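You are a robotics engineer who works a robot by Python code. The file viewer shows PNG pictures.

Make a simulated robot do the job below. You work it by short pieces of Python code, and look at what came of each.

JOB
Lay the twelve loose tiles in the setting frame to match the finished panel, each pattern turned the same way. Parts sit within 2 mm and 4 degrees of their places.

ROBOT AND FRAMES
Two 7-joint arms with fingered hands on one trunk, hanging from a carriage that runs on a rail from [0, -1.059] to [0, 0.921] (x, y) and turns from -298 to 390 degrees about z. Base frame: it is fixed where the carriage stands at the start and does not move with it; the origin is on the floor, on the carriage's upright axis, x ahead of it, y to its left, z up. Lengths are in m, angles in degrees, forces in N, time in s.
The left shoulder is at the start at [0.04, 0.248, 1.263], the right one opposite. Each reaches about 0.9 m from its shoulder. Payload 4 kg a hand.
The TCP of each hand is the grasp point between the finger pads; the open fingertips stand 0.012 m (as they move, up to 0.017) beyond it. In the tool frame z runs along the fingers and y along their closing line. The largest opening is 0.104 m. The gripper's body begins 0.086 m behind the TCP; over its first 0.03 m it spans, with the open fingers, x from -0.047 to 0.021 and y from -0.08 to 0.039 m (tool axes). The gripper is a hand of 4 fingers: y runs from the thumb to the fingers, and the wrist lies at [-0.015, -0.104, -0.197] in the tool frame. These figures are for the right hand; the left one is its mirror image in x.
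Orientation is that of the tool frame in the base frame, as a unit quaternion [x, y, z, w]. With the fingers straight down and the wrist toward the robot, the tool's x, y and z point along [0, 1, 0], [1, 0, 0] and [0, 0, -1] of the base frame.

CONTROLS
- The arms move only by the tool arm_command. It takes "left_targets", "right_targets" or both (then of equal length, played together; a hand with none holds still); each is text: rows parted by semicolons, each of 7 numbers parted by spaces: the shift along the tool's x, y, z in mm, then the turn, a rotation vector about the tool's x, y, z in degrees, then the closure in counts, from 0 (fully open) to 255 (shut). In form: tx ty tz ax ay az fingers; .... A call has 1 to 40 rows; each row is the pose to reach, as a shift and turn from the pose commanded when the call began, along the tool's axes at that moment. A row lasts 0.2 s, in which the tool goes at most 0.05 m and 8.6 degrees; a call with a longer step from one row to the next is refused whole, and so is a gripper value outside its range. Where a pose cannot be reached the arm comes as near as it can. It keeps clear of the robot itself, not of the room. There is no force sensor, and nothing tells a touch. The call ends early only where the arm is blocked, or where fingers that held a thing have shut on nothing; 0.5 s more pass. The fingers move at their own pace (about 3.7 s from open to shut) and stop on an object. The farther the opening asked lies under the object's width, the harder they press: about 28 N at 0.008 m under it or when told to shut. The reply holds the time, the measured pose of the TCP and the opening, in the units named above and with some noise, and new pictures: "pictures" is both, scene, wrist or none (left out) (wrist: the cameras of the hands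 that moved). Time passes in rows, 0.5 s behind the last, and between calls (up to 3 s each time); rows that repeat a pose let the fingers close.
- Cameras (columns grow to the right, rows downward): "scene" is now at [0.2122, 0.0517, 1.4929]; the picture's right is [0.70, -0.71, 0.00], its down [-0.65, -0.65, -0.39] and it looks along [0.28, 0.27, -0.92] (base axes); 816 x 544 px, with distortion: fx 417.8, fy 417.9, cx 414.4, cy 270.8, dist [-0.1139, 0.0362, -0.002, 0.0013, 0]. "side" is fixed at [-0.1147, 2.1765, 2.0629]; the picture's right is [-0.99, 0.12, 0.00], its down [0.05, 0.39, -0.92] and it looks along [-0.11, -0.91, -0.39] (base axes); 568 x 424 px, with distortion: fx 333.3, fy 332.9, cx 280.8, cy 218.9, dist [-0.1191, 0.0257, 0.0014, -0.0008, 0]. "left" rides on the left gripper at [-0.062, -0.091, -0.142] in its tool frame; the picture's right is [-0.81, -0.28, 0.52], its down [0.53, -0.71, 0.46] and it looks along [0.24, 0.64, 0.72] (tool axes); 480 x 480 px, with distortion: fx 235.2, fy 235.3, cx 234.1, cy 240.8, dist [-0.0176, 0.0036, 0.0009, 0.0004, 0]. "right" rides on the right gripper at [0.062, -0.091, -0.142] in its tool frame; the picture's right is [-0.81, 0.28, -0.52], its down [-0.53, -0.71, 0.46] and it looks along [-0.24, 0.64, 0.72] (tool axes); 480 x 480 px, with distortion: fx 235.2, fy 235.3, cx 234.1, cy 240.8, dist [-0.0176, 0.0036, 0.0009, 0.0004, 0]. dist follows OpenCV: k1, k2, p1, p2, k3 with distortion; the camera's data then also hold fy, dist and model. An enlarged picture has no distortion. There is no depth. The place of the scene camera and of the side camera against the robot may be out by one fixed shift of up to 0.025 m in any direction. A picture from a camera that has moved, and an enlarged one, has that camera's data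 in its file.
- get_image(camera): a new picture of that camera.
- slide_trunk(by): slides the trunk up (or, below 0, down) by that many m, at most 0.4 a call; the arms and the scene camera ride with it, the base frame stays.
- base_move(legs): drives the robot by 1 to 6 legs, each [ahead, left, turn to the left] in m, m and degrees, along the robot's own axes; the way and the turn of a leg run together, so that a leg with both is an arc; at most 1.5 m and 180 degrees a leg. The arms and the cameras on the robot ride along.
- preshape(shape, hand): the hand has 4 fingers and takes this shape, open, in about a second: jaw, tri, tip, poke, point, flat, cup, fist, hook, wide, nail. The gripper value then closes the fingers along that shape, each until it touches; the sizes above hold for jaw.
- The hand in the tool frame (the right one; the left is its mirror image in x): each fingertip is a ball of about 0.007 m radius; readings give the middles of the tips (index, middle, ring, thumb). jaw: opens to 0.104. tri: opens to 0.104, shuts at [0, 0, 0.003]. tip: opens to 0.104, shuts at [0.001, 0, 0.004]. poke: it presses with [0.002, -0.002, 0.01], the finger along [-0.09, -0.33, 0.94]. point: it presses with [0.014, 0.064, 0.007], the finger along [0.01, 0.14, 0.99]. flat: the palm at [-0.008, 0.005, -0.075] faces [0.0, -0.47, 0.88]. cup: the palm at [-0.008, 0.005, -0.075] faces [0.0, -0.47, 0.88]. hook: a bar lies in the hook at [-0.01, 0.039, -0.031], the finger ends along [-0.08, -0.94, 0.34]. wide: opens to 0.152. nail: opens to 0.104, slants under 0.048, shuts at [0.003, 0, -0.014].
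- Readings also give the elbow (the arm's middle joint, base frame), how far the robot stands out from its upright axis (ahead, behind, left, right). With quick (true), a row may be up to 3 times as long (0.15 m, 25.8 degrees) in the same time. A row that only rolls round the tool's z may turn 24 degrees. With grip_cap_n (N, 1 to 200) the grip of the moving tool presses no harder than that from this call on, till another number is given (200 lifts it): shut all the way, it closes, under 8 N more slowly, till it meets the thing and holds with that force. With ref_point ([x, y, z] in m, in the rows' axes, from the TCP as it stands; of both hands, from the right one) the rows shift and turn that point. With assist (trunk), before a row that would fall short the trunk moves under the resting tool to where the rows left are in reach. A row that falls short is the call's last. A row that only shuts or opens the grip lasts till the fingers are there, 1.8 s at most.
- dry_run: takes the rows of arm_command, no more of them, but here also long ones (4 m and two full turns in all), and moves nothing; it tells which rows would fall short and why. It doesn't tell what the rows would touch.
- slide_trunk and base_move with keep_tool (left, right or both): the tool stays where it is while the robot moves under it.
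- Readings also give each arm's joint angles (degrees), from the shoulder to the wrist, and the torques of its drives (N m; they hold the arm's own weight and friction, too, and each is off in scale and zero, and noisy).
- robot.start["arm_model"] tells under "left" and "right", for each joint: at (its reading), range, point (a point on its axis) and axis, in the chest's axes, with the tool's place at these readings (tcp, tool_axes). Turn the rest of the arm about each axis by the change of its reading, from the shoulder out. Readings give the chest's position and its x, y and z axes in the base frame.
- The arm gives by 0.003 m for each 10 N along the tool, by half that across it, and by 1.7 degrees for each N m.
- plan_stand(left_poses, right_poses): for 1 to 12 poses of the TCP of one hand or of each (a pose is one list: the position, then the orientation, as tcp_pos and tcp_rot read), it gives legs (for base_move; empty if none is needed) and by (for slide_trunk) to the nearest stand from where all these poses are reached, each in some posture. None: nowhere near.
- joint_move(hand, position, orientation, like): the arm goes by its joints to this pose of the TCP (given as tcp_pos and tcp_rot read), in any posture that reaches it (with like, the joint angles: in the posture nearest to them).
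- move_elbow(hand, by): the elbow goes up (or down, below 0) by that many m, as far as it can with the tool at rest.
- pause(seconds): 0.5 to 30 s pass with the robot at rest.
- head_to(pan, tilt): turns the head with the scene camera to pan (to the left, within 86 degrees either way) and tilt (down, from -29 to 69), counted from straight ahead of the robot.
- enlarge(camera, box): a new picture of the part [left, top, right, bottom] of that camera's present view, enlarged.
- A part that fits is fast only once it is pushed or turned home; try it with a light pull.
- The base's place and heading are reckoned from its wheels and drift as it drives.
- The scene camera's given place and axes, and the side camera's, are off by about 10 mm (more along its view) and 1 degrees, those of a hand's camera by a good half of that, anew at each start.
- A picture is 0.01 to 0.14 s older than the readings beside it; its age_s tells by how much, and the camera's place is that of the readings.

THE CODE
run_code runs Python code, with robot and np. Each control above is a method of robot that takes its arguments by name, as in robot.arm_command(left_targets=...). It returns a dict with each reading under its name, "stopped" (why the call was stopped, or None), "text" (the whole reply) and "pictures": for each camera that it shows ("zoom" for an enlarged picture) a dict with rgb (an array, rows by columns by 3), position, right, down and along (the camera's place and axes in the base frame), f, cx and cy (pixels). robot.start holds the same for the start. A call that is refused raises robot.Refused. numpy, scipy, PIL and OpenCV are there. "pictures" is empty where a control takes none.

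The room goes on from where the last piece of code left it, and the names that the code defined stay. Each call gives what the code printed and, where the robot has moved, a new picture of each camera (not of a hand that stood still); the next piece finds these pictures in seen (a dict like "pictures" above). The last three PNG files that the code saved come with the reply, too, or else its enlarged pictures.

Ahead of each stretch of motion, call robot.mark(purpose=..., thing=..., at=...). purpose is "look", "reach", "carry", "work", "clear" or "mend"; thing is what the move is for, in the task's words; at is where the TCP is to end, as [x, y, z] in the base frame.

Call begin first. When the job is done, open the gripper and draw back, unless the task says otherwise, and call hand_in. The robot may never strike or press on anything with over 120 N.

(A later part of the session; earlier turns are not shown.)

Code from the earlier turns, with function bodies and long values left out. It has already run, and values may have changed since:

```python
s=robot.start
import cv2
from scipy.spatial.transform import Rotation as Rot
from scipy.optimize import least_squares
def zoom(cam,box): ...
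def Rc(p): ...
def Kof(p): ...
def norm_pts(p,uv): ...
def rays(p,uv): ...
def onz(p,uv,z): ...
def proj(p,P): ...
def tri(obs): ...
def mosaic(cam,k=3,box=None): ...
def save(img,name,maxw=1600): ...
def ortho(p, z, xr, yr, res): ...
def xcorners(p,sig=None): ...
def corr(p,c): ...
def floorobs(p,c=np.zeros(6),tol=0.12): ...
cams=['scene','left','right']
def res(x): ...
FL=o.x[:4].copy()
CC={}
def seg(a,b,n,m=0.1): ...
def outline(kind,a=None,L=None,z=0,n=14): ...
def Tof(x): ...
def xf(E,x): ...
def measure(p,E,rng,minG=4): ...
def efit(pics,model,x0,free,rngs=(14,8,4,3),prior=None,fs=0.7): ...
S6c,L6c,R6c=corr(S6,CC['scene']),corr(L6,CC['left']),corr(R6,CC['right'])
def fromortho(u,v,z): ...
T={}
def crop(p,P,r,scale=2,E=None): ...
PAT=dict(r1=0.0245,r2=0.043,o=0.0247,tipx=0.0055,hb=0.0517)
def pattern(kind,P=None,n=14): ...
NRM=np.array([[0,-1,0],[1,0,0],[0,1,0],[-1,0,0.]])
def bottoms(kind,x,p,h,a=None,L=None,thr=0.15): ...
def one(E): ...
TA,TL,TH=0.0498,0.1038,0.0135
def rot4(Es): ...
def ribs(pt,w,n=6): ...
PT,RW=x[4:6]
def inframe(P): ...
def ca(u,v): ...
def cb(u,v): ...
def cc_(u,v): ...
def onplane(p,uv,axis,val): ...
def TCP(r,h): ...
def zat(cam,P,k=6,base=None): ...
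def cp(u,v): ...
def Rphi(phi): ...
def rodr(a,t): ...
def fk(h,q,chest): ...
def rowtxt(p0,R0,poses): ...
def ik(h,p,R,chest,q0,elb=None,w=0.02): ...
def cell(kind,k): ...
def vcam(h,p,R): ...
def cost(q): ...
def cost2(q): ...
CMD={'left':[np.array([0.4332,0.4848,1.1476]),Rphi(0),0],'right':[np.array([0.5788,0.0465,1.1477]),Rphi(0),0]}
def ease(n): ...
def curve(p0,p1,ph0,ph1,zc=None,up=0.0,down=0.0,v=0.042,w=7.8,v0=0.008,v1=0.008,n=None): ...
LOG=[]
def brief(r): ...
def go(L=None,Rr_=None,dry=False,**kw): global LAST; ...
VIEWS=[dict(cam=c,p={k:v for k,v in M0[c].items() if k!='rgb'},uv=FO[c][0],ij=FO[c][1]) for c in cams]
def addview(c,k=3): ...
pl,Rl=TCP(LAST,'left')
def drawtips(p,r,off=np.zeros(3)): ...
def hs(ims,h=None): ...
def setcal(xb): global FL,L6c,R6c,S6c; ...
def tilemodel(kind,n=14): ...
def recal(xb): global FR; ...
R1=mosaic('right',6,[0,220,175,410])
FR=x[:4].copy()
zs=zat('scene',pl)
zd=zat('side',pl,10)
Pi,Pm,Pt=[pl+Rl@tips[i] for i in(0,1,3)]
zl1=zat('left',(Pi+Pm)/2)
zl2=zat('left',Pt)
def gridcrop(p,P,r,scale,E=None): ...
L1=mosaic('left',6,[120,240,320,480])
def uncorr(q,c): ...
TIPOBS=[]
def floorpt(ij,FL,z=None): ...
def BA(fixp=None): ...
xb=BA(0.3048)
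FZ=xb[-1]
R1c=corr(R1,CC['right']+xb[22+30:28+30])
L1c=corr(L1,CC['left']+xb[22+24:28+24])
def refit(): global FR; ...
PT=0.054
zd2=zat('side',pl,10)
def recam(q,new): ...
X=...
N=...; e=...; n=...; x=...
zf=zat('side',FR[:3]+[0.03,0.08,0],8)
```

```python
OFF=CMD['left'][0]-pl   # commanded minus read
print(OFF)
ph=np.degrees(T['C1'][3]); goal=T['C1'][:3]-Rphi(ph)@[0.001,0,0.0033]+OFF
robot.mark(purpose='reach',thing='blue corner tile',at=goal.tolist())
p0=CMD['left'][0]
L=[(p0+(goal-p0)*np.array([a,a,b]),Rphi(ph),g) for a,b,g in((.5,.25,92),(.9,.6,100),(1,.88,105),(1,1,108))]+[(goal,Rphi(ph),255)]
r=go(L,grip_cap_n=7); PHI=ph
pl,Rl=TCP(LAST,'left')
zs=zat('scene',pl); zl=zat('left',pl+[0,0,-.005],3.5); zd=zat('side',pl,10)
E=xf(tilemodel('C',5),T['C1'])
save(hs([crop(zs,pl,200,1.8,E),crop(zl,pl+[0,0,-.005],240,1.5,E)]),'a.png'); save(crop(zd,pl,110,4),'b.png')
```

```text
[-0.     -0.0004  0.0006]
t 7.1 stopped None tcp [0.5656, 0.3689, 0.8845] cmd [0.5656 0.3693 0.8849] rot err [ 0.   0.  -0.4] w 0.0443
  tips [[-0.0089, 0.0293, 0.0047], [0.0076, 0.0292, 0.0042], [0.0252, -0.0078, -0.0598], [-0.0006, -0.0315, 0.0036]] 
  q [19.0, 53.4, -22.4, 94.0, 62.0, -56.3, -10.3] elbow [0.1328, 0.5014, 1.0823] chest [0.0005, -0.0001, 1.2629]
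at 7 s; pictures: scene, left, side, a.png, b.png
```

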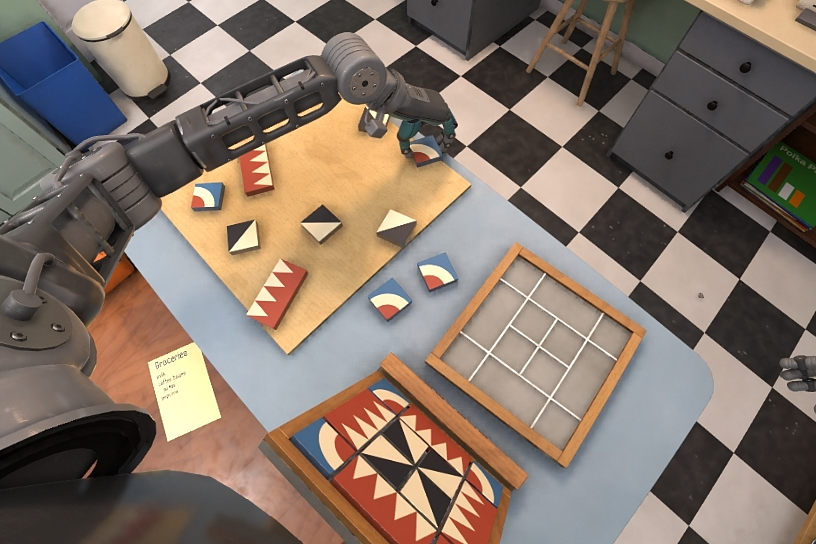

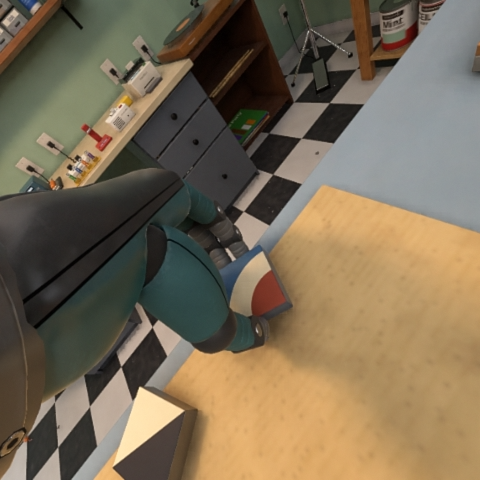

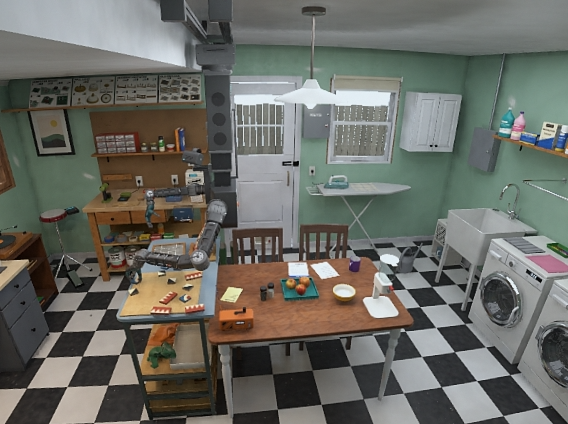

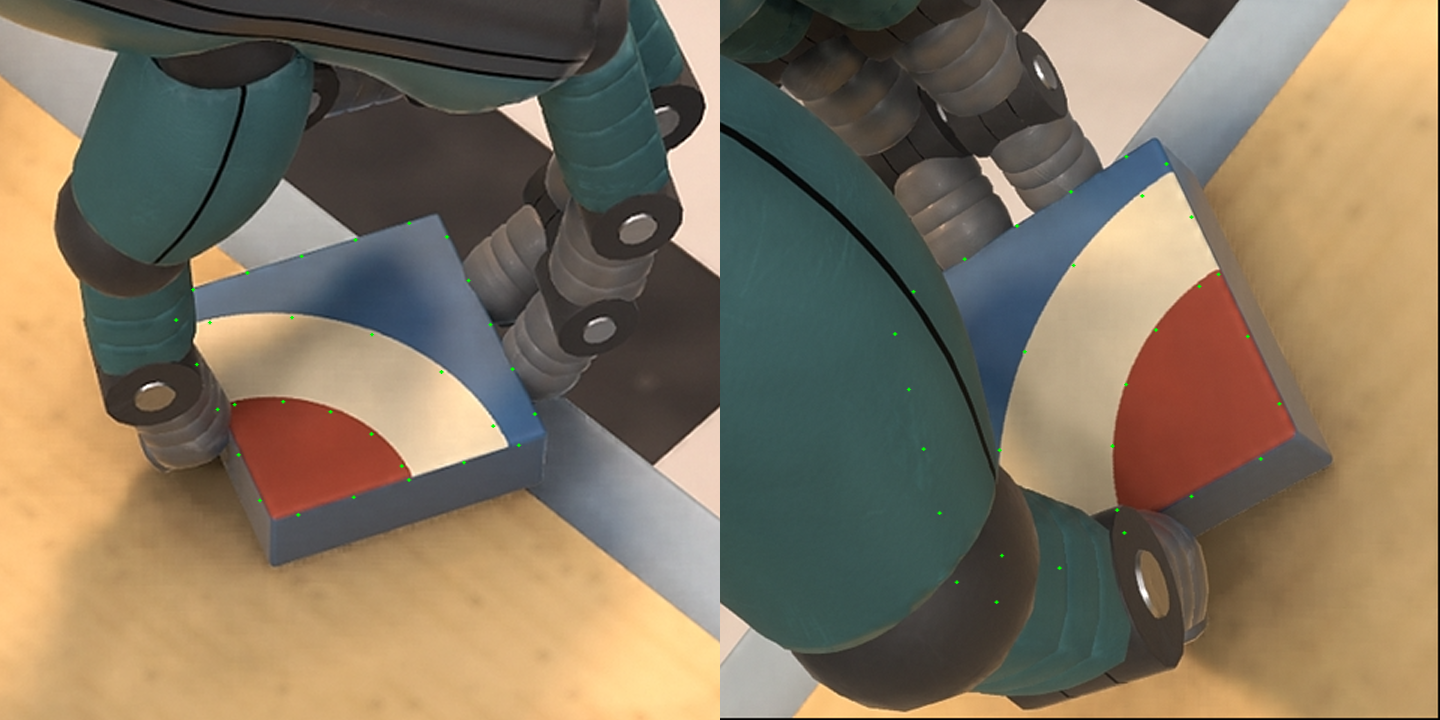

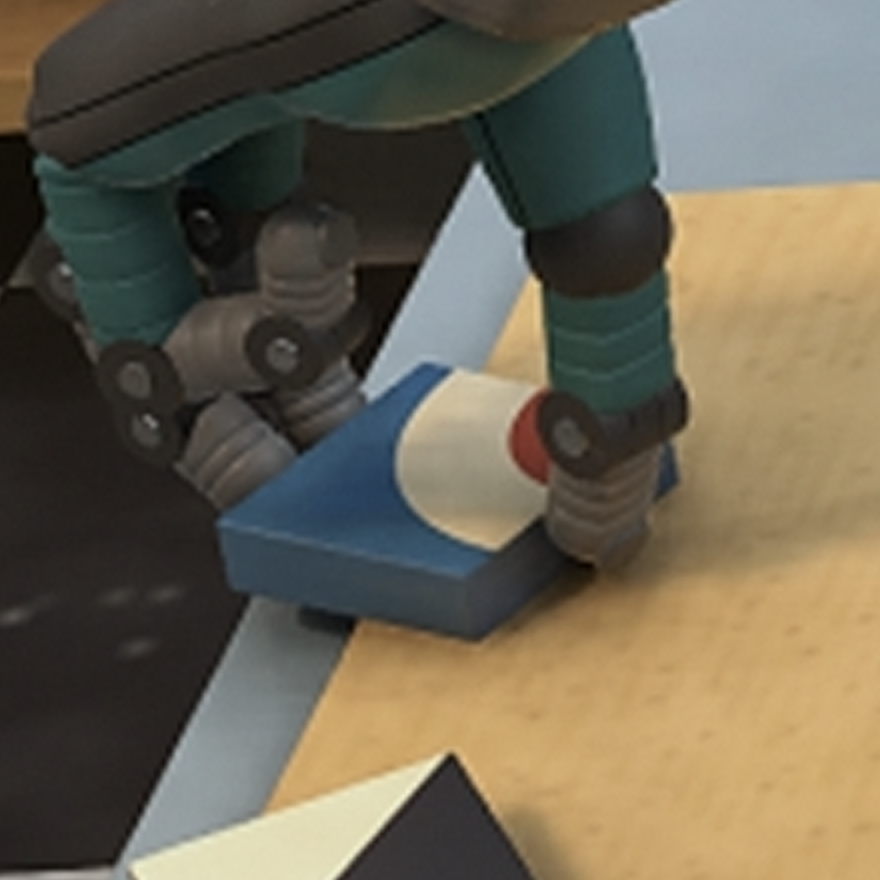

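```python
CAPS=[((0,-31.5,5),(0,-30,-13),10),((0,-30,-13),(0,-32,-40),13),((0,-32,-40),(0,-33,-85),17),
((-8.5,30,5),(-9,39,-7),9),((-9,39,-7),(-10,45,-28),11),((-10,45,-28),(-12,30,-70),12),
((8,30,5),(8,42,-6),9),((8,42,-6),(8,52,-28),11),((8,52,-28),(7,33,-72),12),
((25,-7,-58),(25,5,-38),10),((25,5,-38),(25,30,-33),11),((25,30,-33),(25,30,-70),12),
((5,15,-85),(10,-50,-125),33),((10,-55,-135),(15,-104,-197),48)]
def capsules(r,cam):
    p,R=TCP(r,'left'); C=[(p+R@np.array(a)/1e3,p+R@np.array(b)/1e3,rad/1e3) for a,b,rad in CAPS]
    if cam!='left':
        C.append((p+R@[-.062,-.091,-.142],p+R@[-.02,-.08,-.16],.028))
        _,_,pts,_=fk('left',r['left_joint angles'],r['chest position']); C+=[(pts[5],pts[3],.058),(pts[3],pts[1],.065)]
    return C
def hidden(o,P,C):
    out=np.zeros(len(P),bool); d=P-o; Ln=np.linalg.norm(d,axis=1); d=d/Ln[:,None]
    for a,b,rad in C:
        n=max(2,int(np.linalg.norm(b-a)/rad*3)+1); S=a+(b-a)*np.linspace(0,1,n)[:,None]-o
        t=np.clip(d@S.T,0,Ln[:,None]); out|=(((S**2).sum(1)[None]-2*t*(d@S.T)+t*t)<rad*rad).any(1)
    return out
def boxhid(o,P,kind,x,m=0.0015):
    R,t=Tof(x); o=(o-t)@R; d=(P-t)@R-o; h=np.array([.025+m,(.052 if kind=='E' else .025)+m])
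    lo=np.r_[-h,-TH-m];hi=np.r_[h,m]
    with np.errstate(all='ignore'): t1=(lo-o)/d;t2=(hi-o)/d
    tn=np.minimum(t1,t2).max(1);tf=np.maximum(t1,t2).min(1); return (tn<tf)&(tn<1)&(tf>0)
TH=0.0132
def fittile(kind,pics,x0,r,rngs=(12,8,5,3,3),free=range(6),others=(),bot=True,tiltsd=3.):
    x=np.r_[x0,0,0][:6]; Mo=tilemodel(kind,20); xi=x.copy()
    def full(x,p):
        E=one(xf(Mo,x))
        return np.vstack([E,bottoms(kind,x,p,TH,thr=.2)]) if bot else E
    for rg in (rngs[:-2],rngs[-2:]):
        if not rg: continue
        vis={}
        for p in pics:
            E=full(x,p); v=(E[:,6]>0)&~hidden(p['position'],E[:,:3],capsules(r,p.get('cam')))
            for k2,x2 in others: v&=~boxhid(p['position'],E[:,:3],k2,x2,.0007)
            vis[id(p)]=v
        def mod(x,p): E=full(x,p); E[:,6]=vis[id(p)]; return E
        x,e,n,N=efit(pics,mod,x,free,rngs=rg,prior=lambda y:np.r_[(y[4:6]-xi[4:6])/np.radians(tiltsd),(y[:3]-xi[:3])/.02])
    return x,(round(e,2),n,N),{id(p):mod(x,p) for p in pics}
def fmt(x): return f"{np.round(np.array(x[:3])*1000,2)} yaw {np.degrees(x[3]):.2f} tilt {np.round(np.degrees(x[4:6]),2)}"
zs['cam']='scene'; zl['cam']='left'
for pics in([zs,zl],[zs],[zl]):
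    x,q,Es=fittile('C',pics,T['C1'],LAST); print(fmt(x),q,Rl.T@(x[:3]-pl)*1000)
x,q,Es=fittile('C',[zs,zl],T['C1'],LAST)
ZT=FR[2]-0.0045+TH   # top of a laid tile
def aim(x,kind,k,z,dphi_hint=None):
    c,a=cell(kind,k); d=np.degrees(a-x[3]); h=0 if dphi_hint is None else dphi_hint; d=(d-h+180)%360-180+h
    return np.r_[c[:2],z]+Rot.from_euler('z',d,degrees=True).apply(CMD['left'][0]-x[:3]),PHI+d
goal,ph=aim(x,'C',3,ZT+0.016); print(goal,ph)
L=[(p,Rphi(a),255) for p,a in curve(CMD['left'][0],goal,PHI,ph,up=.09,down=.06)]
print(len(L),go(L,dry=True))
robot.mark(purpose='carry',thing='blue corner tile',at=(goal-[0,0,.013]).tolist())
INH=(CMD['left'][1].T@(x[:3]-CMD['left'][0]),CMD['left'][1].T@Tof(x)[0])
r=go(L); PHI=ph
```

```text
[565.57 369.99 882.55] yaw -24.29 tilt [0.54 1.11] (0.46, 153, 159) [ 0.9746 -0.4879  1.9522]
[566.33 370.31 881.76] yaw -24.41 tilt [0.26 0.77] (0.19, 100, 100) [1.5843 0.0635 2.7393]
[565.8  370.02 881.79] yaw -24.28 tilt [0.05 0.33] (0.15, 61, 62) [ 1.0965 -0.2915  2.7145]
[ 0.517  -0.0698  0.9037] -83.99264270941858
16 every row is in reach
left fingertips at the last pose, as now bent (base frame): [[0.511, -0.1, 0.9], [0.528, -0.098, 0.9], [0.541, -0.06, 0.964], [0.514, -0.038, 0.901]]
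t 10.7 stopped None tcp [0.5176, -0.0699, 0.9046] cmd [ 0.517  -0.0698  0.9037] rot err [ 0.    0.   -0.28] w 0.0446
  tips [[-0.0089, 0.0293, 0.0047], [0.0076, 0.0292, 0.0042], [0.0258, -0.004, -0.066], [-0.0006, -0.0315, 0.0036]] 
  q [45.0, 11.4, -52.9, 82.1, 62.5, -71.8, -35.4] elbow [0.2811, 0.2874, 1.0495] chest [0.0005, -0.0001, 1.263]
at 11 s; pictures: scene, left, side
```

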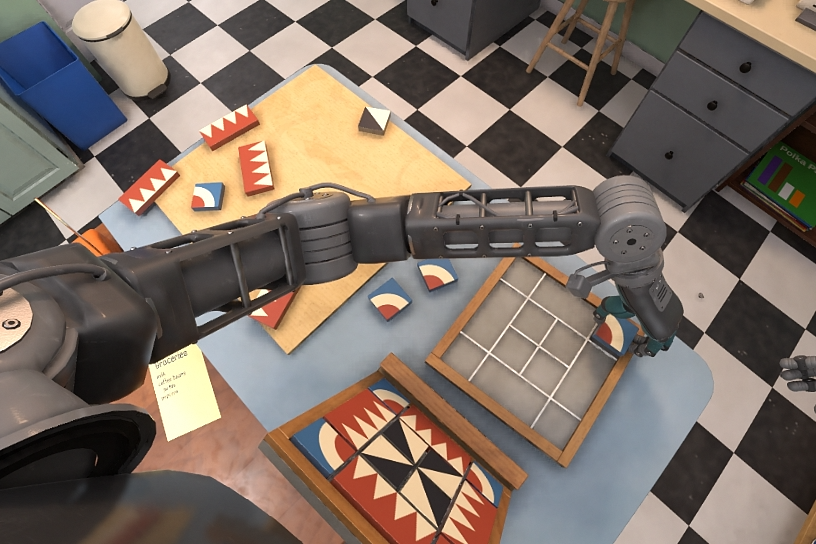

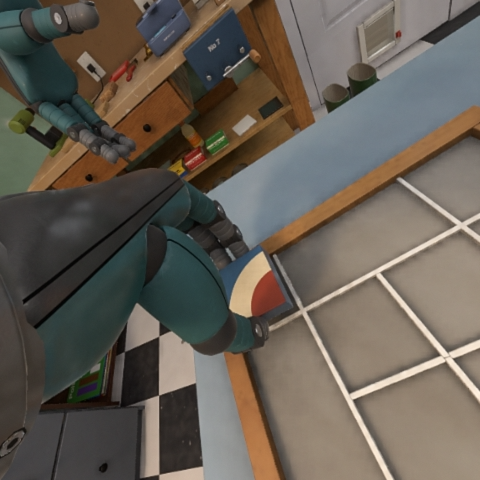

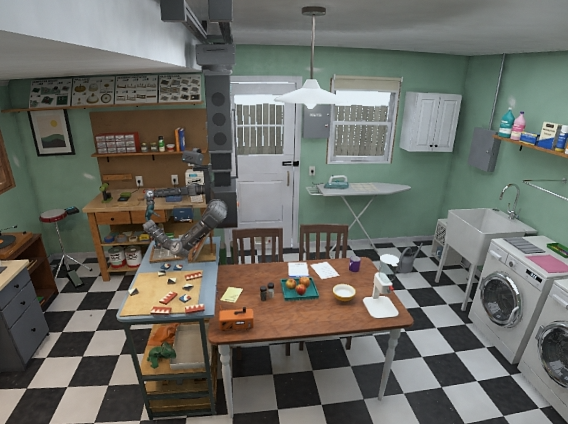

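```python
PLACED={}
def shot(cam,P,k=6,pad=6):
    base=robot.get_image(camera=cam)['pictures'][cam]; q=corr(base,CC[cam]); P=np.asarray(P).reshape(-1,3)
    v=(P-q['position'])@Rc(q); P=P[(v[:,2]>0.02)&(np.hypot(v[:,0],v[:,1])<1.6*v[:,2])]; uv=proj(q,P)
    return corr(mosaic(cam,k,list(np.r_[uv.min(0)-pad,uv.max(0)+pad])),CC[cam])
def framepts(h=.124): return xf(np.array([[a*h,b*h,z,1,0,0] for a in np.linspace(-1,1,7) for b in np.linspace(-1,1,7) for z in(0,.03)]),FR)[:,:3]
V={c:shot(c,framepts()) for c in cams}
_=addview('left')
pl,Rl=TCP(LAST,'left')
def predtile():
    p,R=CMD['left'][:2]; Rt=R@INH[1]; yaw=np.arctan2(Rt[1,0],Rt[0,0]); return np.r_[p+R@INH[0],yaw,Rot.from_matrix(Rt@Rot.from_euler('z',-yaw).as_matrix()).as_rotvec()[:2]]
x0=predtile(); E=np.vstack([xf(ribs(PT,RW,3),FR),xf(tilemodel('C',4),x0)])
save(crop(V['left'],x0[:3]+[-.04,.02,-.02],600,1.1,E),'a.png'); save(hs([crop(V[c],x0[:3]+[-.02,.02,-.01],220,2,E) for c in('scene','right')]),'b.png',1800)
```

```text
at 11 s; pictures: a.png, b.png
```

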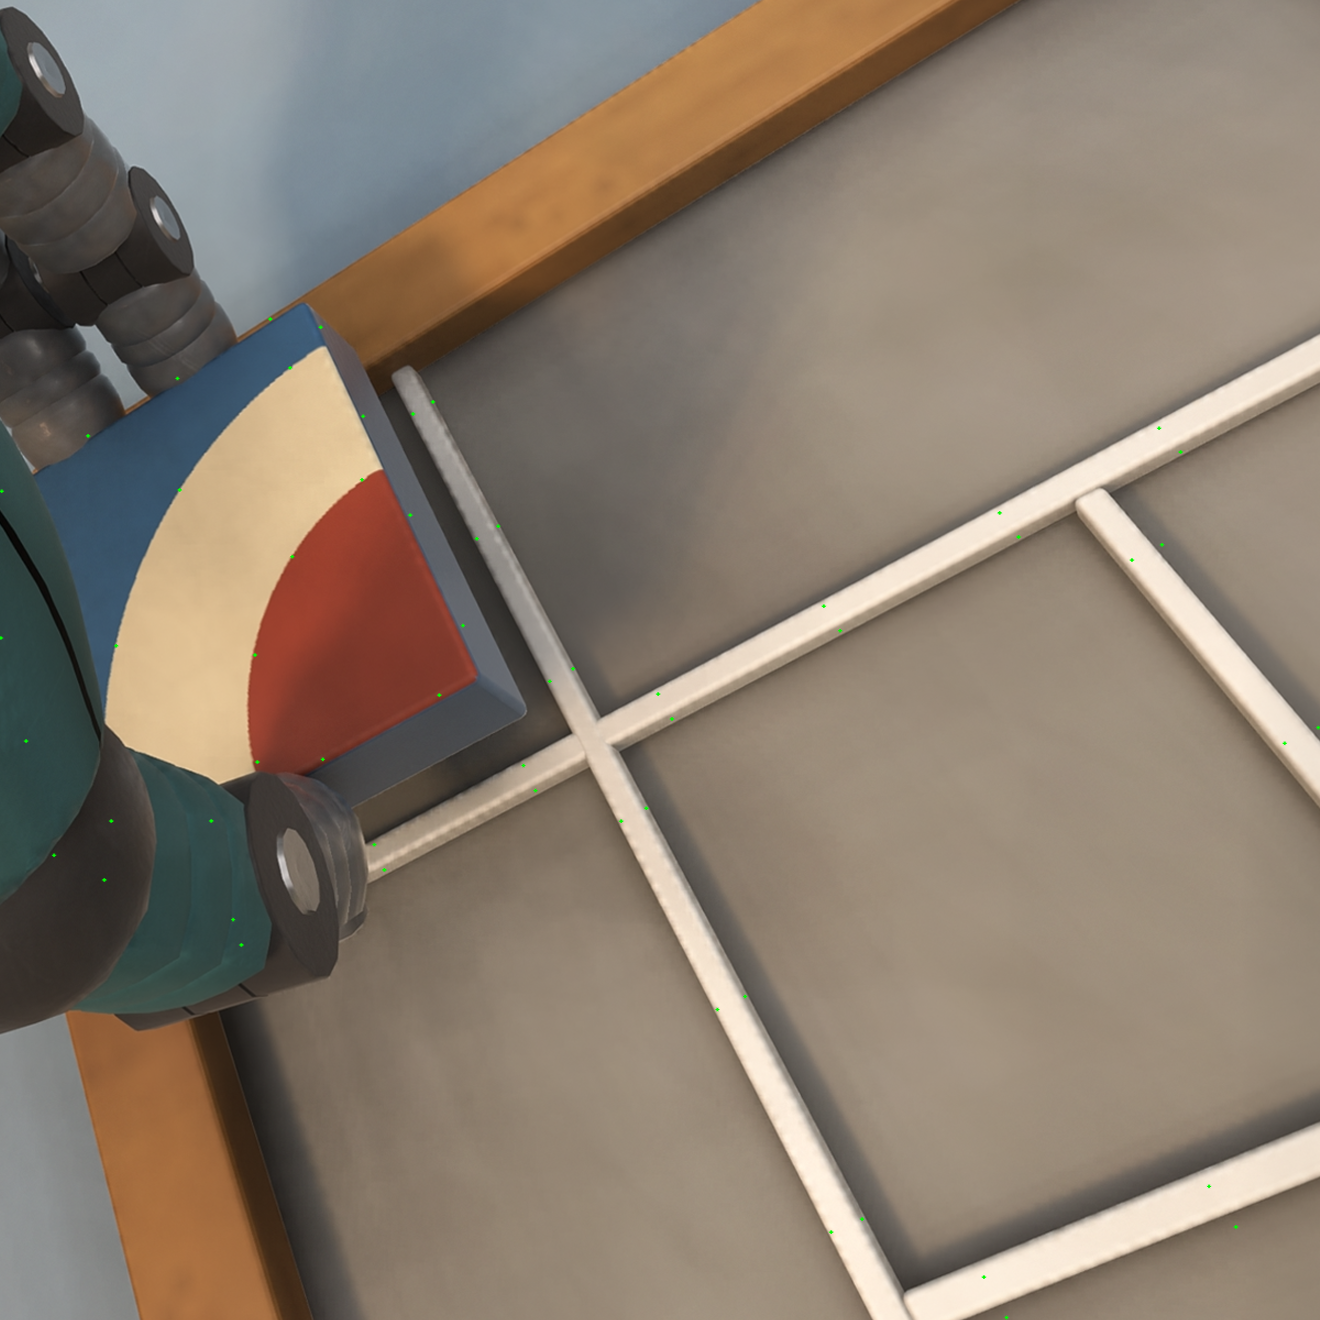

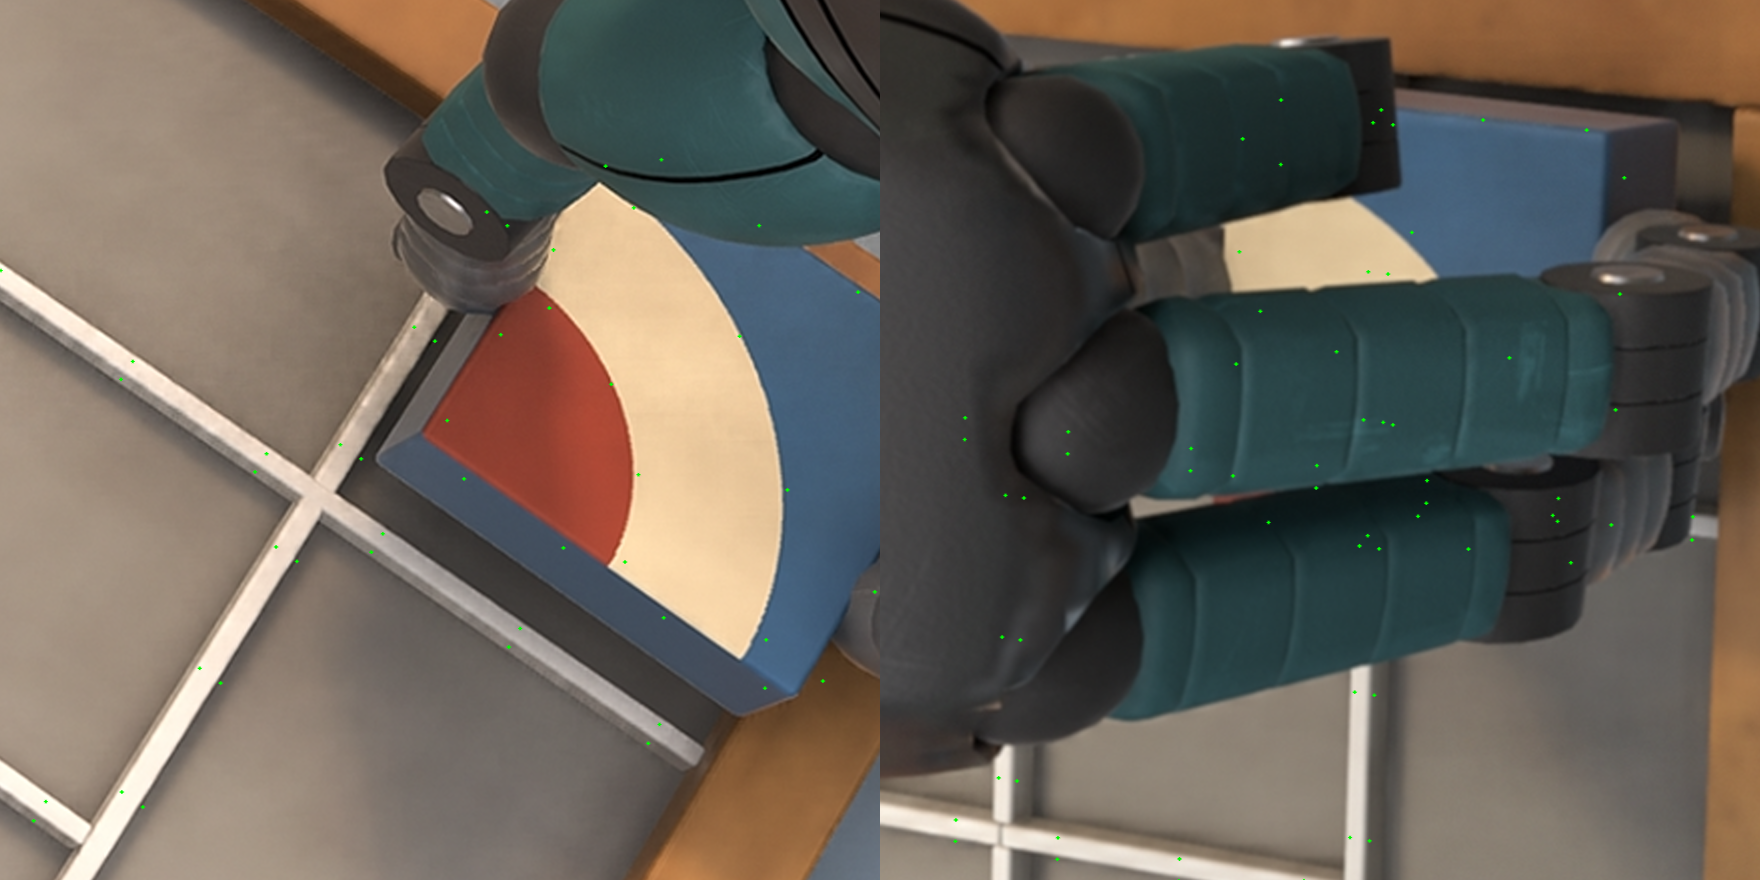

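```python
RHO=0.0005
def _fm():
    # rows: along-start, along-end in pitch units; code: 0 rib top,1 rib foot,2 rim inner top,3 rim inner foot,4 rim outer top
    rows=[]
    for k in range(4):
        for code in(0,1):
            for sg in(-1,1):
                for c,js in((0,[0]),(1,[-2,-1,0,1])):
                    for j in js:
                        for t in np.linspace(.16,.84,6): rows.append((k,code,c,sg,j+t))
        for code,sg in((2,-1),(3,-1),(4,1)):
            for j in(-2,-1,0,1):
                for t in np.linspace(.2,.8,5): rows.append((k,code,0,sg,j+t))
    return np.array(rows)
FM=_fm(); FG=np.array([0.0028,0.004,0.1066,0.004,0.1216])  # rib width, rib height, inner half, rim above rib, outer half
def roundedge(P,t,n1,n2,o,rho):
    v=o-P; v/=np.linalg.norm(v,axis=1,keepdims=True); a=(v*n1).sum(1); b=(v*n2).sum(1)
    n=np.cross(t,v); n/=np.linalg.norm(n,axis=1,keepdims=True); n*=np.sign((n*(n1+n2)).sum(1))[:,None]
    f=(np.clip(np.minimum(a,b)/.15,0,1))[:,None]; n=n*(1-f)+f*(n1+n2)/2**.5; n/=np.linalg.norm(n,axis=1,keepdims=True)
    return P+np.reshape(rho,(-1,1))*(n-n1-n2),a,b
def framemodel(o,G=None,fr=None):
    G=FG if G is None else G; fr=FR if fr is None else fr
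    k,code,c,sg,y=FM.T; code=code.astype(int); a=fr[3]+k*np.pi/2
    ex=np.c_[np.cos(a),np.sin(a),0*a]; ey=np.c_[-np.sin(a),np.cos(a),0*a]; ez=np.tile([0,0,1.],(len(a),1))
    x=np.where(code<2,c*PT+sg*G[0]/2,np.where(code<4,G[2],G[4])); z=np.array([0,-G[1],G[3],-G[1],G[3]])[code]
    P=fr[:3]+ex*x[:,None]+ey*(y*PT)[:,None]+ez*z[:,None]
    P,a_,b=roundedge(P,ey,ez,ex*sg[:,None],o,np.array([RHO,0,RHO,0,RHO])[code]); sl=b/a_
    ok=np.select([code==0,code==1,code==2,code==3,code==4],[sl<0.04,sl>9,sl<0.0,sl>.2,sl<0.0])
    return np.c_[P,ey,ok]
def tileedges(kind,x,o,n=20,bot=True):
    R,t=Tof(x); out=[one(xf(np.vstack(pattern(kind,n=n)),x))]
    for zs_,z in(((1,-.0001),(-1,-TH)) if bot else ((1,-.0001),)):
        E=xf(np.vstack(outline(kind,.05,.104,z,n)),x); n2=np.repeat(NRM,n,0)@R.T; n1=np.tile(zs_*R[:,2],(len(E),1))
        P,a,b=roundedge(E[:,:3],E[:,3:6],n1,n2,o,RHO*(.6 if zs_>0 else 1)); out.append(np.c_[P,E[:,3:6],(b>.2) if zs_<0 else ((b>.12)|(b<0))])
    return np.vstack(out)
def visible(p,E,r,boxes):
    v=(E[:,6]>0)&(((E[:,:3]-p['position'])@p['along'])>.03)
    if r is not None: v&=~hidden(p['position'],E[:,:3],capsules(r,p.get('cam')))
    for k2,x2 in boxes: v&=~boxhid(p['position'],E[:,:3],k2,x2,.001)
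    return v
def locate(p,r,boxes=(),known=(),rngs=(20,10,5,3,3),G=None):
    p=dict(p); p['_f']=cv2.GaussianBlur(p['rgb'].astype(np.float32),(0,0),0.8); c=np.zeros(6)
    for rng in rngs:
        q=corr(p,c); E=framemodel(q['position']); v=visible(q,E,r,list(boxes)+list(known)); idx=np.nonzero(v)[0]; E=E[v]
        for i,(k2,x2) in enumerate(known):
            E2=tileedges(k2,x2,q['position'],10,False); E2=E2[visible(q,E2,r,list(boxes))]; E=np.vstack([E,E2]); idx=np.r_[idx,-np.ones(len(E2),int)]
        uv,n,ok=measure(q,E,rng,2.5); E,uv,n,idx=E[ok],uv[ok],n[ok],idx[ok]
        o=least_squares(lambda c:np.r_[((proj(corr(p,c),E[:,:3])-uv)*n).sum(1),c[:3]/np.radians(.1),c[3:]/.0015],c,loss='cauchy',f_scale=max(.7,rng/5),x_scale=1e-3); c=o.x
    q=corr(p,c); q['_m']=(idx,uv,n); f=np.abs(o.fun[:-6]); q['_q']=f"{p.get('cam')} rot {np.degrees(c[:3]).round(2)} shift {((q['position']-p['position'])*1000).round(2)} med {np.median(f):.2f} in {(f<1.5).sum()}/{len(f)}"
    return q
def fittile(kind,pics,x0,r,rngs=(14,9,5,3,3),free=range(6),others=(),bot=True,tiltsd=3.):
    x=np.r_[x0,0,0][:6]; xi=x.copy()
    for rg in (rngs[:-2],rngs[-2:]):
        if not rg: continue
        vis={id(p):visible(p,tileedges(kind,x,p['position'],bot=bot),r,others) for p in pics}
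        def mod(x,p): E=tileedges(kind,x,p['position'],bot=bot); E[:,6]=vis[id(p)]; return E
        x,e,n,N=efit(pics,mod,x,free,rngs=rg,prior=lambda y:np.r_[(y[4:6]-xi[4:6])/np.radians(tiltsd),(y[:3]-xi[:3])/.02])
    return x,(round(e,2),n,N),[mod(x,p) for p in pics]
for it in range(3):
    W=[locate(S6c,None,rngs=(5,3,3)),locate(R6c,s if 0 else None,rngs=(5,3,3)),locate(R1c,None,rngs=(5,3,3)),locate(V['left'],LAST,[('C',x0)],rngs=(20,10,6,5))]
    def res(v):
        out=[]
        for i,q in enumerate(W):
            c=v[5+6*i:11+6*i]; q2=corr(q,c); idx,uv,n=q['_m']; out+=[((proj(q2,framemodel(q2['position'],v[:5])[idx,:3])-uv)*n).sum(1),c[:3]/np.radians(.05),c[3:]/.001]
        return np.concatenate(out)
    o=least_squares(res,np.r_[FG,np.zeros(24)],loss='soft_l1',f_scale=.7,x_scale=1e-3); FG=o.x[:5]; print(FG*1000,np.median(np.abs(o.fun)))
for q in W: print(q['_q'])
VL={c:locate(V[c],LAST,[('C',x0)],rngs=(20,10,5,3,3) if c=='left' else (5,4,3,3)) for c in cams}
for c in cams: print(VL[c]['_q'])
def rel(x,kind,k):
    c,a=cell(kind,k); R,_=Tof(FR)
    return f"off {np.round((x[:3]-c)@R*1000,2)} yaw {(np.degrees(x[3]-a)+180)%360-180:.2f} tilt {np.round(np.degrees(np.r_[x[4:6],0]@R)[:2],2)}"
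for cs in(['scene','left','right'],['scene','left'],['scene'],['left']):
    x,q,Es=fittile('C',[VL[c] for c in cs],x0,LAST); print(cs,rel(x,'C',3),q,Rl.T@(x[:3]-pl)*1000)
```

```text
[  2.9931   3.5588 106.7422   4.0439 121.8312] 0.13688157306257265
[  3.0103   3.5118 106.7648   4.0063 121.8821] 0.13054293514546483
[  3.0123   3.5075 106.7675   4.0015 121.8875] 0.12390365374859501
scene rot [-0.06 -0.    0.04] shift [-0.06  0.39  0.71] med 0.10 in 264/264
right rot [-0.01  0.02 -0.01] shift [ 0.04  0.24 -0.33] med 0.08 in 105/107
right rot [ 0.   -0.02  0.01] shift [ 0.25 -0.46  0.12] med 0.15 in 240/240
left rot [0.04 0.03 0.1 ] shift [-0.6   0.98  1.  ] med 0.21 in 103/104
scene rot [-0.06 -0.    0.03] shift [-0.45 -0.02  0.63] med 0.14 in 208/208
left rot [0.05 0.03 0.09] shift [-0.59  1.    1.  ] med 0.18 in 104/104
right rot [-0.04  0.06  0.01] shift [-0.1  -0.6   0.22] med 0.13 in 145/148
['scene', 'left', 'right'] off [-0.07  1.16 25.48] yaw -0.61 tilt [0.83 1.1 ] (0.31, 161, 168) [-0.099  -1.6688  2.4484]
['scene', 'left'] off [-0.06  1.15 25.47] yaw -0.62 tilt [0.85 1.09] (0.26, 159, 163) [-0.0953 -1.6611  2.4643]
['scene'] off [-1.27  1.8  27.77] yaw -0.48 tilt [1.08 1.45] (0.23, 104, 114) [-1.3065 -2.2955  0.1578]
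['left'] off [-0.17  1.54 26.14] yaw -0.44 tilt [1.28 0.89] (0.15, 72, 73) [-0.2097 -2.0492  1.7898]
at 11 s; pictures: none, as the robot has not moved
```

```python
def signedres(p,E):
    E=E[E[:,6]>0]; uv,n,ok=measure(p,E,3); return E[ok],((uv-proj(p,E[:,:3]))*n).sum(1)[ok],n[ok]
def report(kind,pics,x,r,others=()):
    for p in pics:
        E=tileedges(kind,x,p['position']); v=visible(p,E,r,others); uv,n,ok=measure(p,E,3); d=((uv-proj(p,E[:,:3]))*n).sum(1); v&=ok
        mm=((x[:3]-p['position'])@p['along'])/p['f']*1000
        print(p['cam'],f'{mm:.2f}mm/px',[ (round(float(np.median(d[i:i+20][v[i:i+20]])),2) if v[i:i+20].sum()>2 else None) for i in range(0,len(E),20)])
PAT.update(r1=0.025,r2=0.0425,o=0.025)
pics=[VL['scene'],VL['left'],VL['right']]
for cs in(['scene','left','right'],['scene'],['left']):
    x,q,Es=fittile('C',[VL[c] for c in cs],x0,LAST); print(cs,rel(x,'C',3),q); report('C',[VL[c] for c in cs],x,LAST)
for k in('C2','C3','C4','E4','M3'):
    x,q,Es=fittile(k[0],[W[0]],T[k],None,rngs=(5,3,3),free=[0,1,2,3]); print(k,fmt(x),q); report(k[0],[W[0]],x,None)
x,q,Es=fittile('C',pics,x0,LAST)
save(hs([crop(VL['scene'],x[:3],150,3,Es[0][::3]),crop(VL['left'],x[:3],240,2,Es[1][::3])]),'a.png',1900)
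```

```text
['scene', 'left', 'right'] off [-0.14  1.02 25.69] yaw -0.91 tilt [0.01 1.13] (0.38, 151, 168)
scene 0.24mm/px [0.22, 0.13, 0.37, -1.84, -0.28, 0.92, 0.93, None, None, None]
left 0.12mm/px [0.53, -0.07, -0.17, 0.37, None, 0.16, None, None, None, 2.71]
right 0.23mm/px [None, None, None, -1.32, None, None, None, -0.07, None, None]
['scene'] off [-3.43  2.98 32.47] yaw -0.14 tilt [1.84 1.49] (0.23, 94, 107)
scene 0.24mm/px [0.22, 0.31, 0.09, -2.28, -1.33, 0.34, 0.05, None, None, -1.49]
['left'] off [-0.36  1.8  26.85] yaw -0.57 tilt [1.05 1.12] (0.11, 68, 73)
left 0.12mm/px [0.01, 0.0, -0.02, -1.53, None, -0.04, None, None, None, 0.03]
C2 [412.62 195.08 871.25] yaw -22.87 tilt [0. 0.] (0.24, 133, 144)
scene 0.27mm/px [0.07, 0.34, -0.24, -0.27, -0.08, -0.03, 1.64, None, None, None]
C3 [326.75 216.77 870.78] yaw -6.19 tilt [0. 0.] (0.17, 115, 123)
scene 0.26mm/px [-0.06, 0.32, -0.3, -0.15, -0.06, None, 0.44, None, None, None]
C4 [230.98 579.4  880.28] yaw -43.41 tilt [0. 0.] (0.23, 165, 165)
scene 0.28mm/px [0.11, 0.31, -0.21, -0.77, -0.16, 0.02, 0.38, 0.17, None, None]
E4 [207.58 346.13 881.76] yaw -69.72 tilt [0. 0.] (0.12, 163, 165)
scene 0.26mm/px [0.17, 0.05, 0.01, -0.13, None, -1.36, 0.07, -0.3, None, -0.02, None, None]
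M3 [336.89 390.7  879.61] yaw -90.27 tilt [0. 0.] (0.1, 129, 141)
scene 0.27mm/px [-0.01, 0.04, -0.17, 0.07, -0.15, 0.17, None, 3.16, None, None]
at 11 s; pictures: a.png
```

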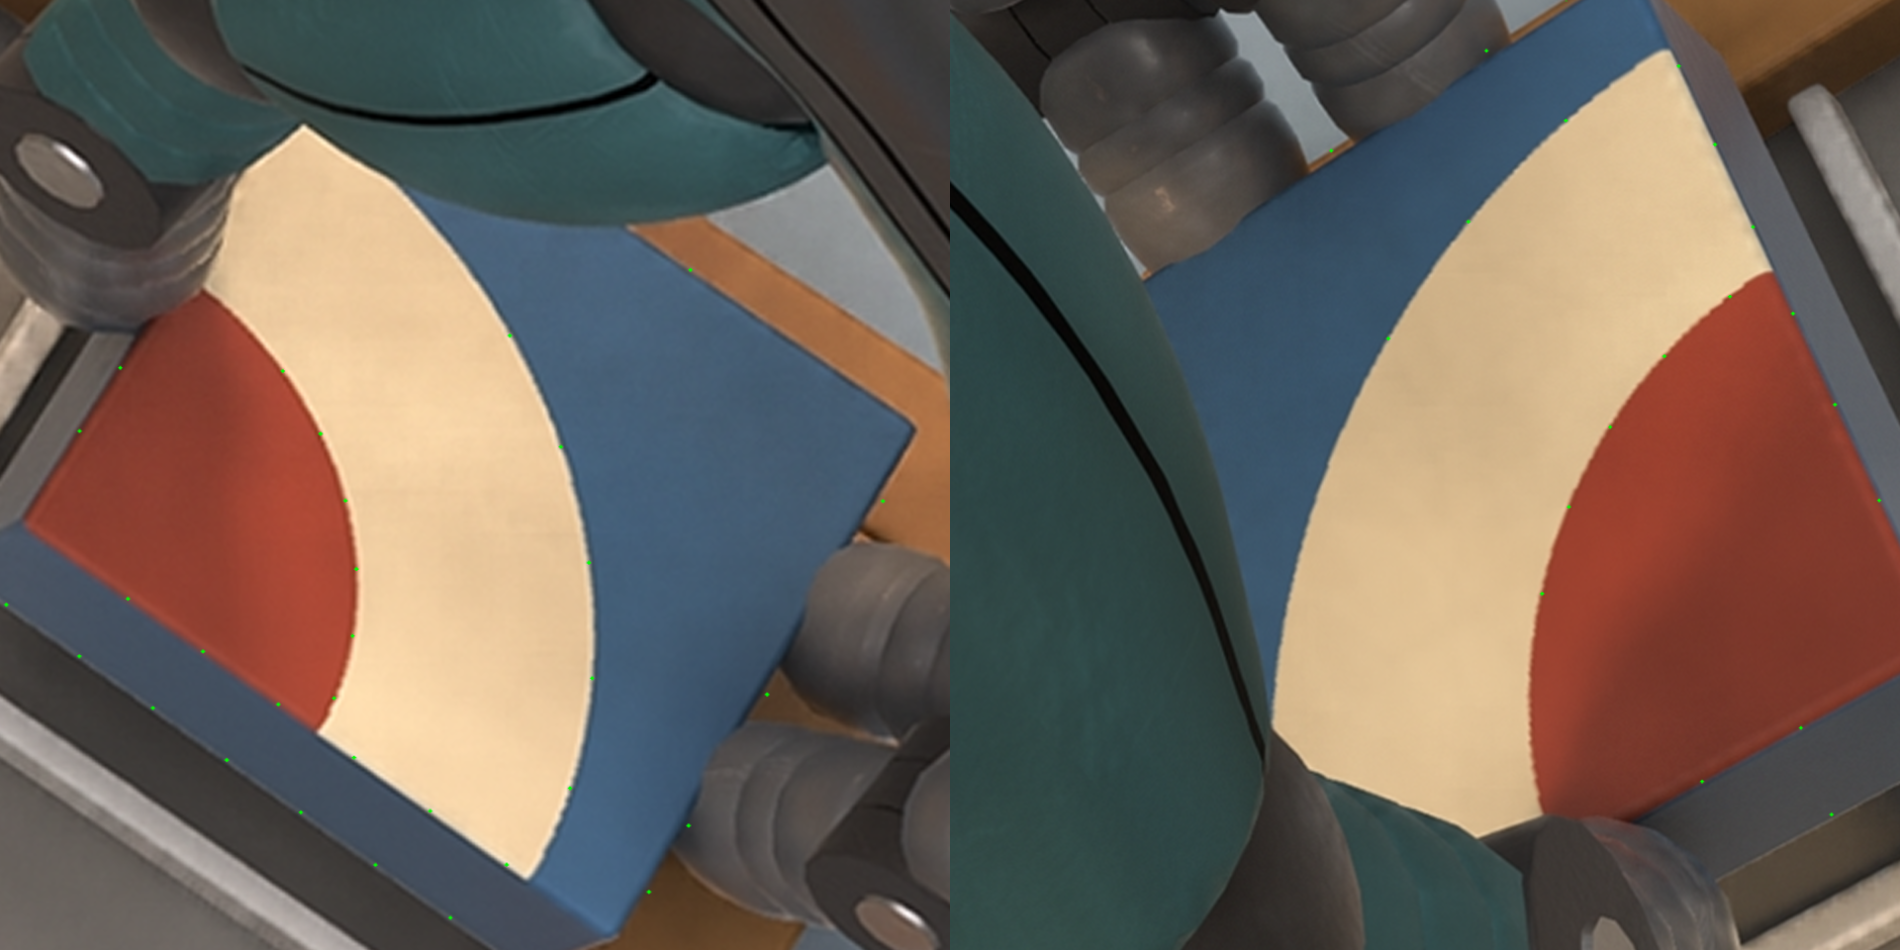

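```python
# half size, silhouette rounding, crease inset, crease depth, bottom depth, arc origin, r1, r2, tooth base, tooth tip, tooth half span, half length
TG=np.array([25,0.6,0.1,0.4,13.2,25,25,42.5,25,7.5,52,52])/1000
def tileedges(kind,x,o,n=20,bot=True,G=None):
    G=TG if G is None else G; R,t=Tof(x)
    P_=dict(o=G[5] if kind=='C' else G[8],r1=G[6],r2=G[7],tipx=G[9],hb=G[10])
    out=[one(xf(np.vstack(pattern(kind,P_,n=n)),x))]; n2=np.repeat(NRM,n,0)@R.T; n1=np.tile(R[:,2],(4*n,1))
    E=xf(np.vstack(outline(kind,2*G[0],2*G[11],0,n)),x)
    P,a,b=roundedge(E[:,:3],E[:,3:6],n1,n2,o,G[1]); P=np.where((b>0.04)[:,None],E[:,:3]-G[2]*n2-G[3]*n1,P)
    out.append(np.c_[P,E[:,3:6],((b>.12)&(kind!='E'))|(b<0)])
    if kind=='E': out[-1][3*n:,6]=(b[3*n:]>.12)|(b[3*n:]<0)
    if bot:
        P,a,b=roundedge(E[:,:3]-G[4]*n1,E[:,3:6],-n1,n2,o,G[1]); out.append(np.c_[P,E[:,3:6],b>.2])
    return np.vstack(out)
items=[(k[0],[S6c],np.r_[T[k],0,0],None,[0,1,3]) for k in T]+[(k[0],[L6c],np.r_[T[k],0,0],None,[0,1,3]) for k in('E1','E2','C1','M1','M2','M3')]+[('C',[VL['scene'],VL['left']],x,LAST,list(range(6)))]
r_hover=LOG[0][0]; items+=[(k[0],[L1c],np.r_[T[k],0,0],r_hover,[0,1,3]) for k in('C1','M1')]
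TG0=TG.copy()
for it in range(3):
    D=[]
    for j,(kind,pics,xx,r_,fr) in enumerate(items):
        xx,q,Es=fittile(kind,pics,xx,r_,rngs=(8,4,3) if it==0 else (3,3),free=fr); items[j]=(kind,pics,xx,r_,fr)
        D.append([(lambda m,E:(m[0],m[1],m[2]&(E[:,6]>0)))(measure(p,E,3),E) for p,E in zip(pics,Es)])
    def rj(j,G,v):
        kind,pics,xx,r_,fr=items[j]; y=xx.copy(); y[fr]=v
        return np.concatenate([((proj(p,tileedges(kind,y,p['position'],G=G)[:,:3])-uv)*n).sum(1)[ok] for p,(uv,n,ok) in zip(pics,D[j])])
    for sub in range(4):
        A=np.eye(12)/0.0005**2*.3; b=A@(TG0-TG); Js=[]
        for j,(kind,pics,xx,r_,fr) in enumerate(items):
            v=xx[fr]; r0=rj(j,TG,v); w=1/np.sqrt(1+(r0/.6)**2)
            JG=np.array([(rj(j,TG+1e-5*e,v)-r0)/1e-5 for e in np.eye(12)]).T*w[:,None]; Jv=np.array([(rj(j,TG,v+1e-5*e)-r0)/1e-5 for e in np.eye(len(v))]).T*w[:,None]
            Pi_=np.linalg.pinv(Jv); J2=JG-Jv@(Pi_@JG); A+=J2.T@J2; b-=J2.T@(r0*w); Js.append((Pi_,JG,r0*w))
        dG=np.linalg.solve(A,b); TG=TG+dG
        for (kind,pics,xx,r_,fr),(Pi_,JG,r0) in zip(items,Js): xx[fr]-=Pi_@(r0+JG@dG)
    print((TG*1000).round(2))
for cs in(['scene','left','right'],['scene','left'],['scene'],['left']):
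    x,q,Es=fittile('C',[VL[c] for c in cs],x0,LAST); print(cs,rel(x,'C',3),q); report('C',[VL[c] for c in cs],x,LAST)
```

```text
[24.93  0.81  0.14  0.63 14.09 25.11 25.19 42.73 24.82  7.66 52.07 51.99]
[24.94  0.88  0.17  0.68 14.18 25.08 25.16 42.71 24.81  7.68 52.06 52.  ]
[24.94  0.88  0.17  0.68 14.18 25.08 25.16 42.72 24.82  7.68 52.06 52.  ]
['scene', 'left', 'right'] off [-0.14  1.22 25.87] yaw -0.56 tilt [0.79 0.84] (0.17, 164, 165)
scene 0.24mm/px [0.11, 0.06, 0.09, -0.45, 0.04, 0.88, 0.24, None, None, None]
left 0.12mm/px [0.19, 0.1, -0.04, -0.45, None, 0.17, None, None, None, -0.06]
right 0.23mm/px [None, None, None, -1.18, None, None, None, None, None, None]
['scene', 'left'] off [-0.13  1.19 25.81] yaw -0.59 tilt [0.76 0.86] (0.16, 157, 158)
scene 0.24mm/px [0.08, 0.02, 0.06, -0.51, 0.11, 0.96, 0.19, None, None, None]
left 0.12mm/px [0.19, 0.13, -0.02, -0.44, None, 0.17, None, None, None, 0.03]
['scene'] off [-0.86  1.63 27.33] yaw -0.62 tilt [0.65 1.07] (0.13, 96, 98)
scene 0.24mm/px [0.24, 0.03, 0.09, -0.6, -0.04, 0.38, -0.03, None, None, None]
['left'] off [-0.13  1.23 25.9 ] yaw -0.54 tilt [0.86 0.72] (0.11, 69, 69)
left 0.12mm/px [0.11, 0.07, 0.04, -0.29, None, 0.26, None, None, None, -0.12]
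at 11 s; pictures: none, as the robot has not moved
```

```python
TH=0.014
def correction(x,kind,k,h,bias=(0,0),gain_t=1.):
    """commanded pose that brings the measured tile x level over its cell, its top h above the ribs"""
    c,a=cell(kind,k); Rx,_=Tof(x); Rg,_=Tof(np.r_[0,0,0,a,(1-gain_t)*x[4:6]]); D=Rg@Rx.T
    return c+Tof(FR)[0]@[bias[0],bias[1],h]+D@(CMD['left'][0]-x[:3]),D@CMD['left'][1]
def sethand(x):
    global INH
    INH=(CMD['left'][1].T@(x[:3]-CMD['left'][0]),CMD['left'][1].T@Tof(x)[0])
def known(): return [(k[0],v) for k,v in PLACED.items()]
def look(kind,k,cs=('scene','left'),show=True,x0=None,rngs=(14,9,5,3,3)):
    global VL
    x0=predtile() if x0 is None else x0
    VL={c:locate(shot(c,framepts()),LAST,[(kind,x0)],known(),rngs=(20,10,5,3,3) if c=='left' else (5,4,3,3)) for c in cs}
    for c in cs: print('  ',VL[c]['_q'])
    x,q,Es=fittile(kind,[VL[c] for c in cs],x0,LAST,others=known(),rngs=rngs)
    for c in cs:
        try: x1,q1,_=fittile(kind,[VL[c]],x,LAST,rngs=(4,3,3),others=known()); print('  ',c,rel(x1,kind,k),q1)
        except Exception as e: print('  ',c,'no fit')
    pl,Rl=TCP(LAST,'left'); print('TILE',rel(x,kind,k),q,'in tool',(Rl.T@(x[:3]-pl)*1000).round(2))
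    if show: save(hs([crop(VL[c],x[:3],(rr:=(300 if c=='left' else 170)*(1.5 if kind=='E' else 1)),350/rr,E[::3]) for c,E in zip(cs,Es)]),'a.png',1900)
    return x
x,q,Es=fittile('C',[VL['scene'],VL['left']],x0,LAST); sethand(x)
p1,R1_=correction(x,'C',3,0.0200); p0=CMD['left'][0]
r=go([(p0+(p1-p0)*[1,1,.6],R1_,255),(p1,R1_,255)])
x=look('C',3)
```

```text
t 11.4 stopped None tcp [0.5173, -0.0719, 0.8972] cmd [ 0.5172 -0.071   0.8979] rot err [0.01 0.11 0.17] w 0.0446
  tips [[-0.0089, 0.0293, 0.0047], [0.0076, 0.0292, 0.0042], [0.0258, -0.004, -0.066], [-0.0006, -0.0315, 0.0036]] 
  q [43.9, 11.8, -52.9, 82.6, 61.4, -70.0, -35.1] elbow [0.2749, 0.2911, 1.0443] chest [0.0005, -0.0001, 1.2629]
   scene rot [-0.08  0.01  0.03] shift [-0.28  0.21  0.53] med 0.16 in 203/203
   left rot [ 0.03  0.01 -0.  ] shift [1.01 1.66 1.59] med 0.21 in 99/100
   scene off [ 0.34  0.63 19.68] yaw 0.70 tilt [0.36 0.45] (0.17, 95, 102)
   left off [ 0.44  0.51 19.39] yaw 0.54 tilt [ 0.13 -0.03] (0.13, 67, 71)
TILE off [ 0.42  0.57 19.48] yaw 0.54 tilt [0.16 0.13] (0.19, 151, 157) in tool [ 0.93 -3.05  1.02]
at 11 s; pictures: scene, left, side, a.png
```

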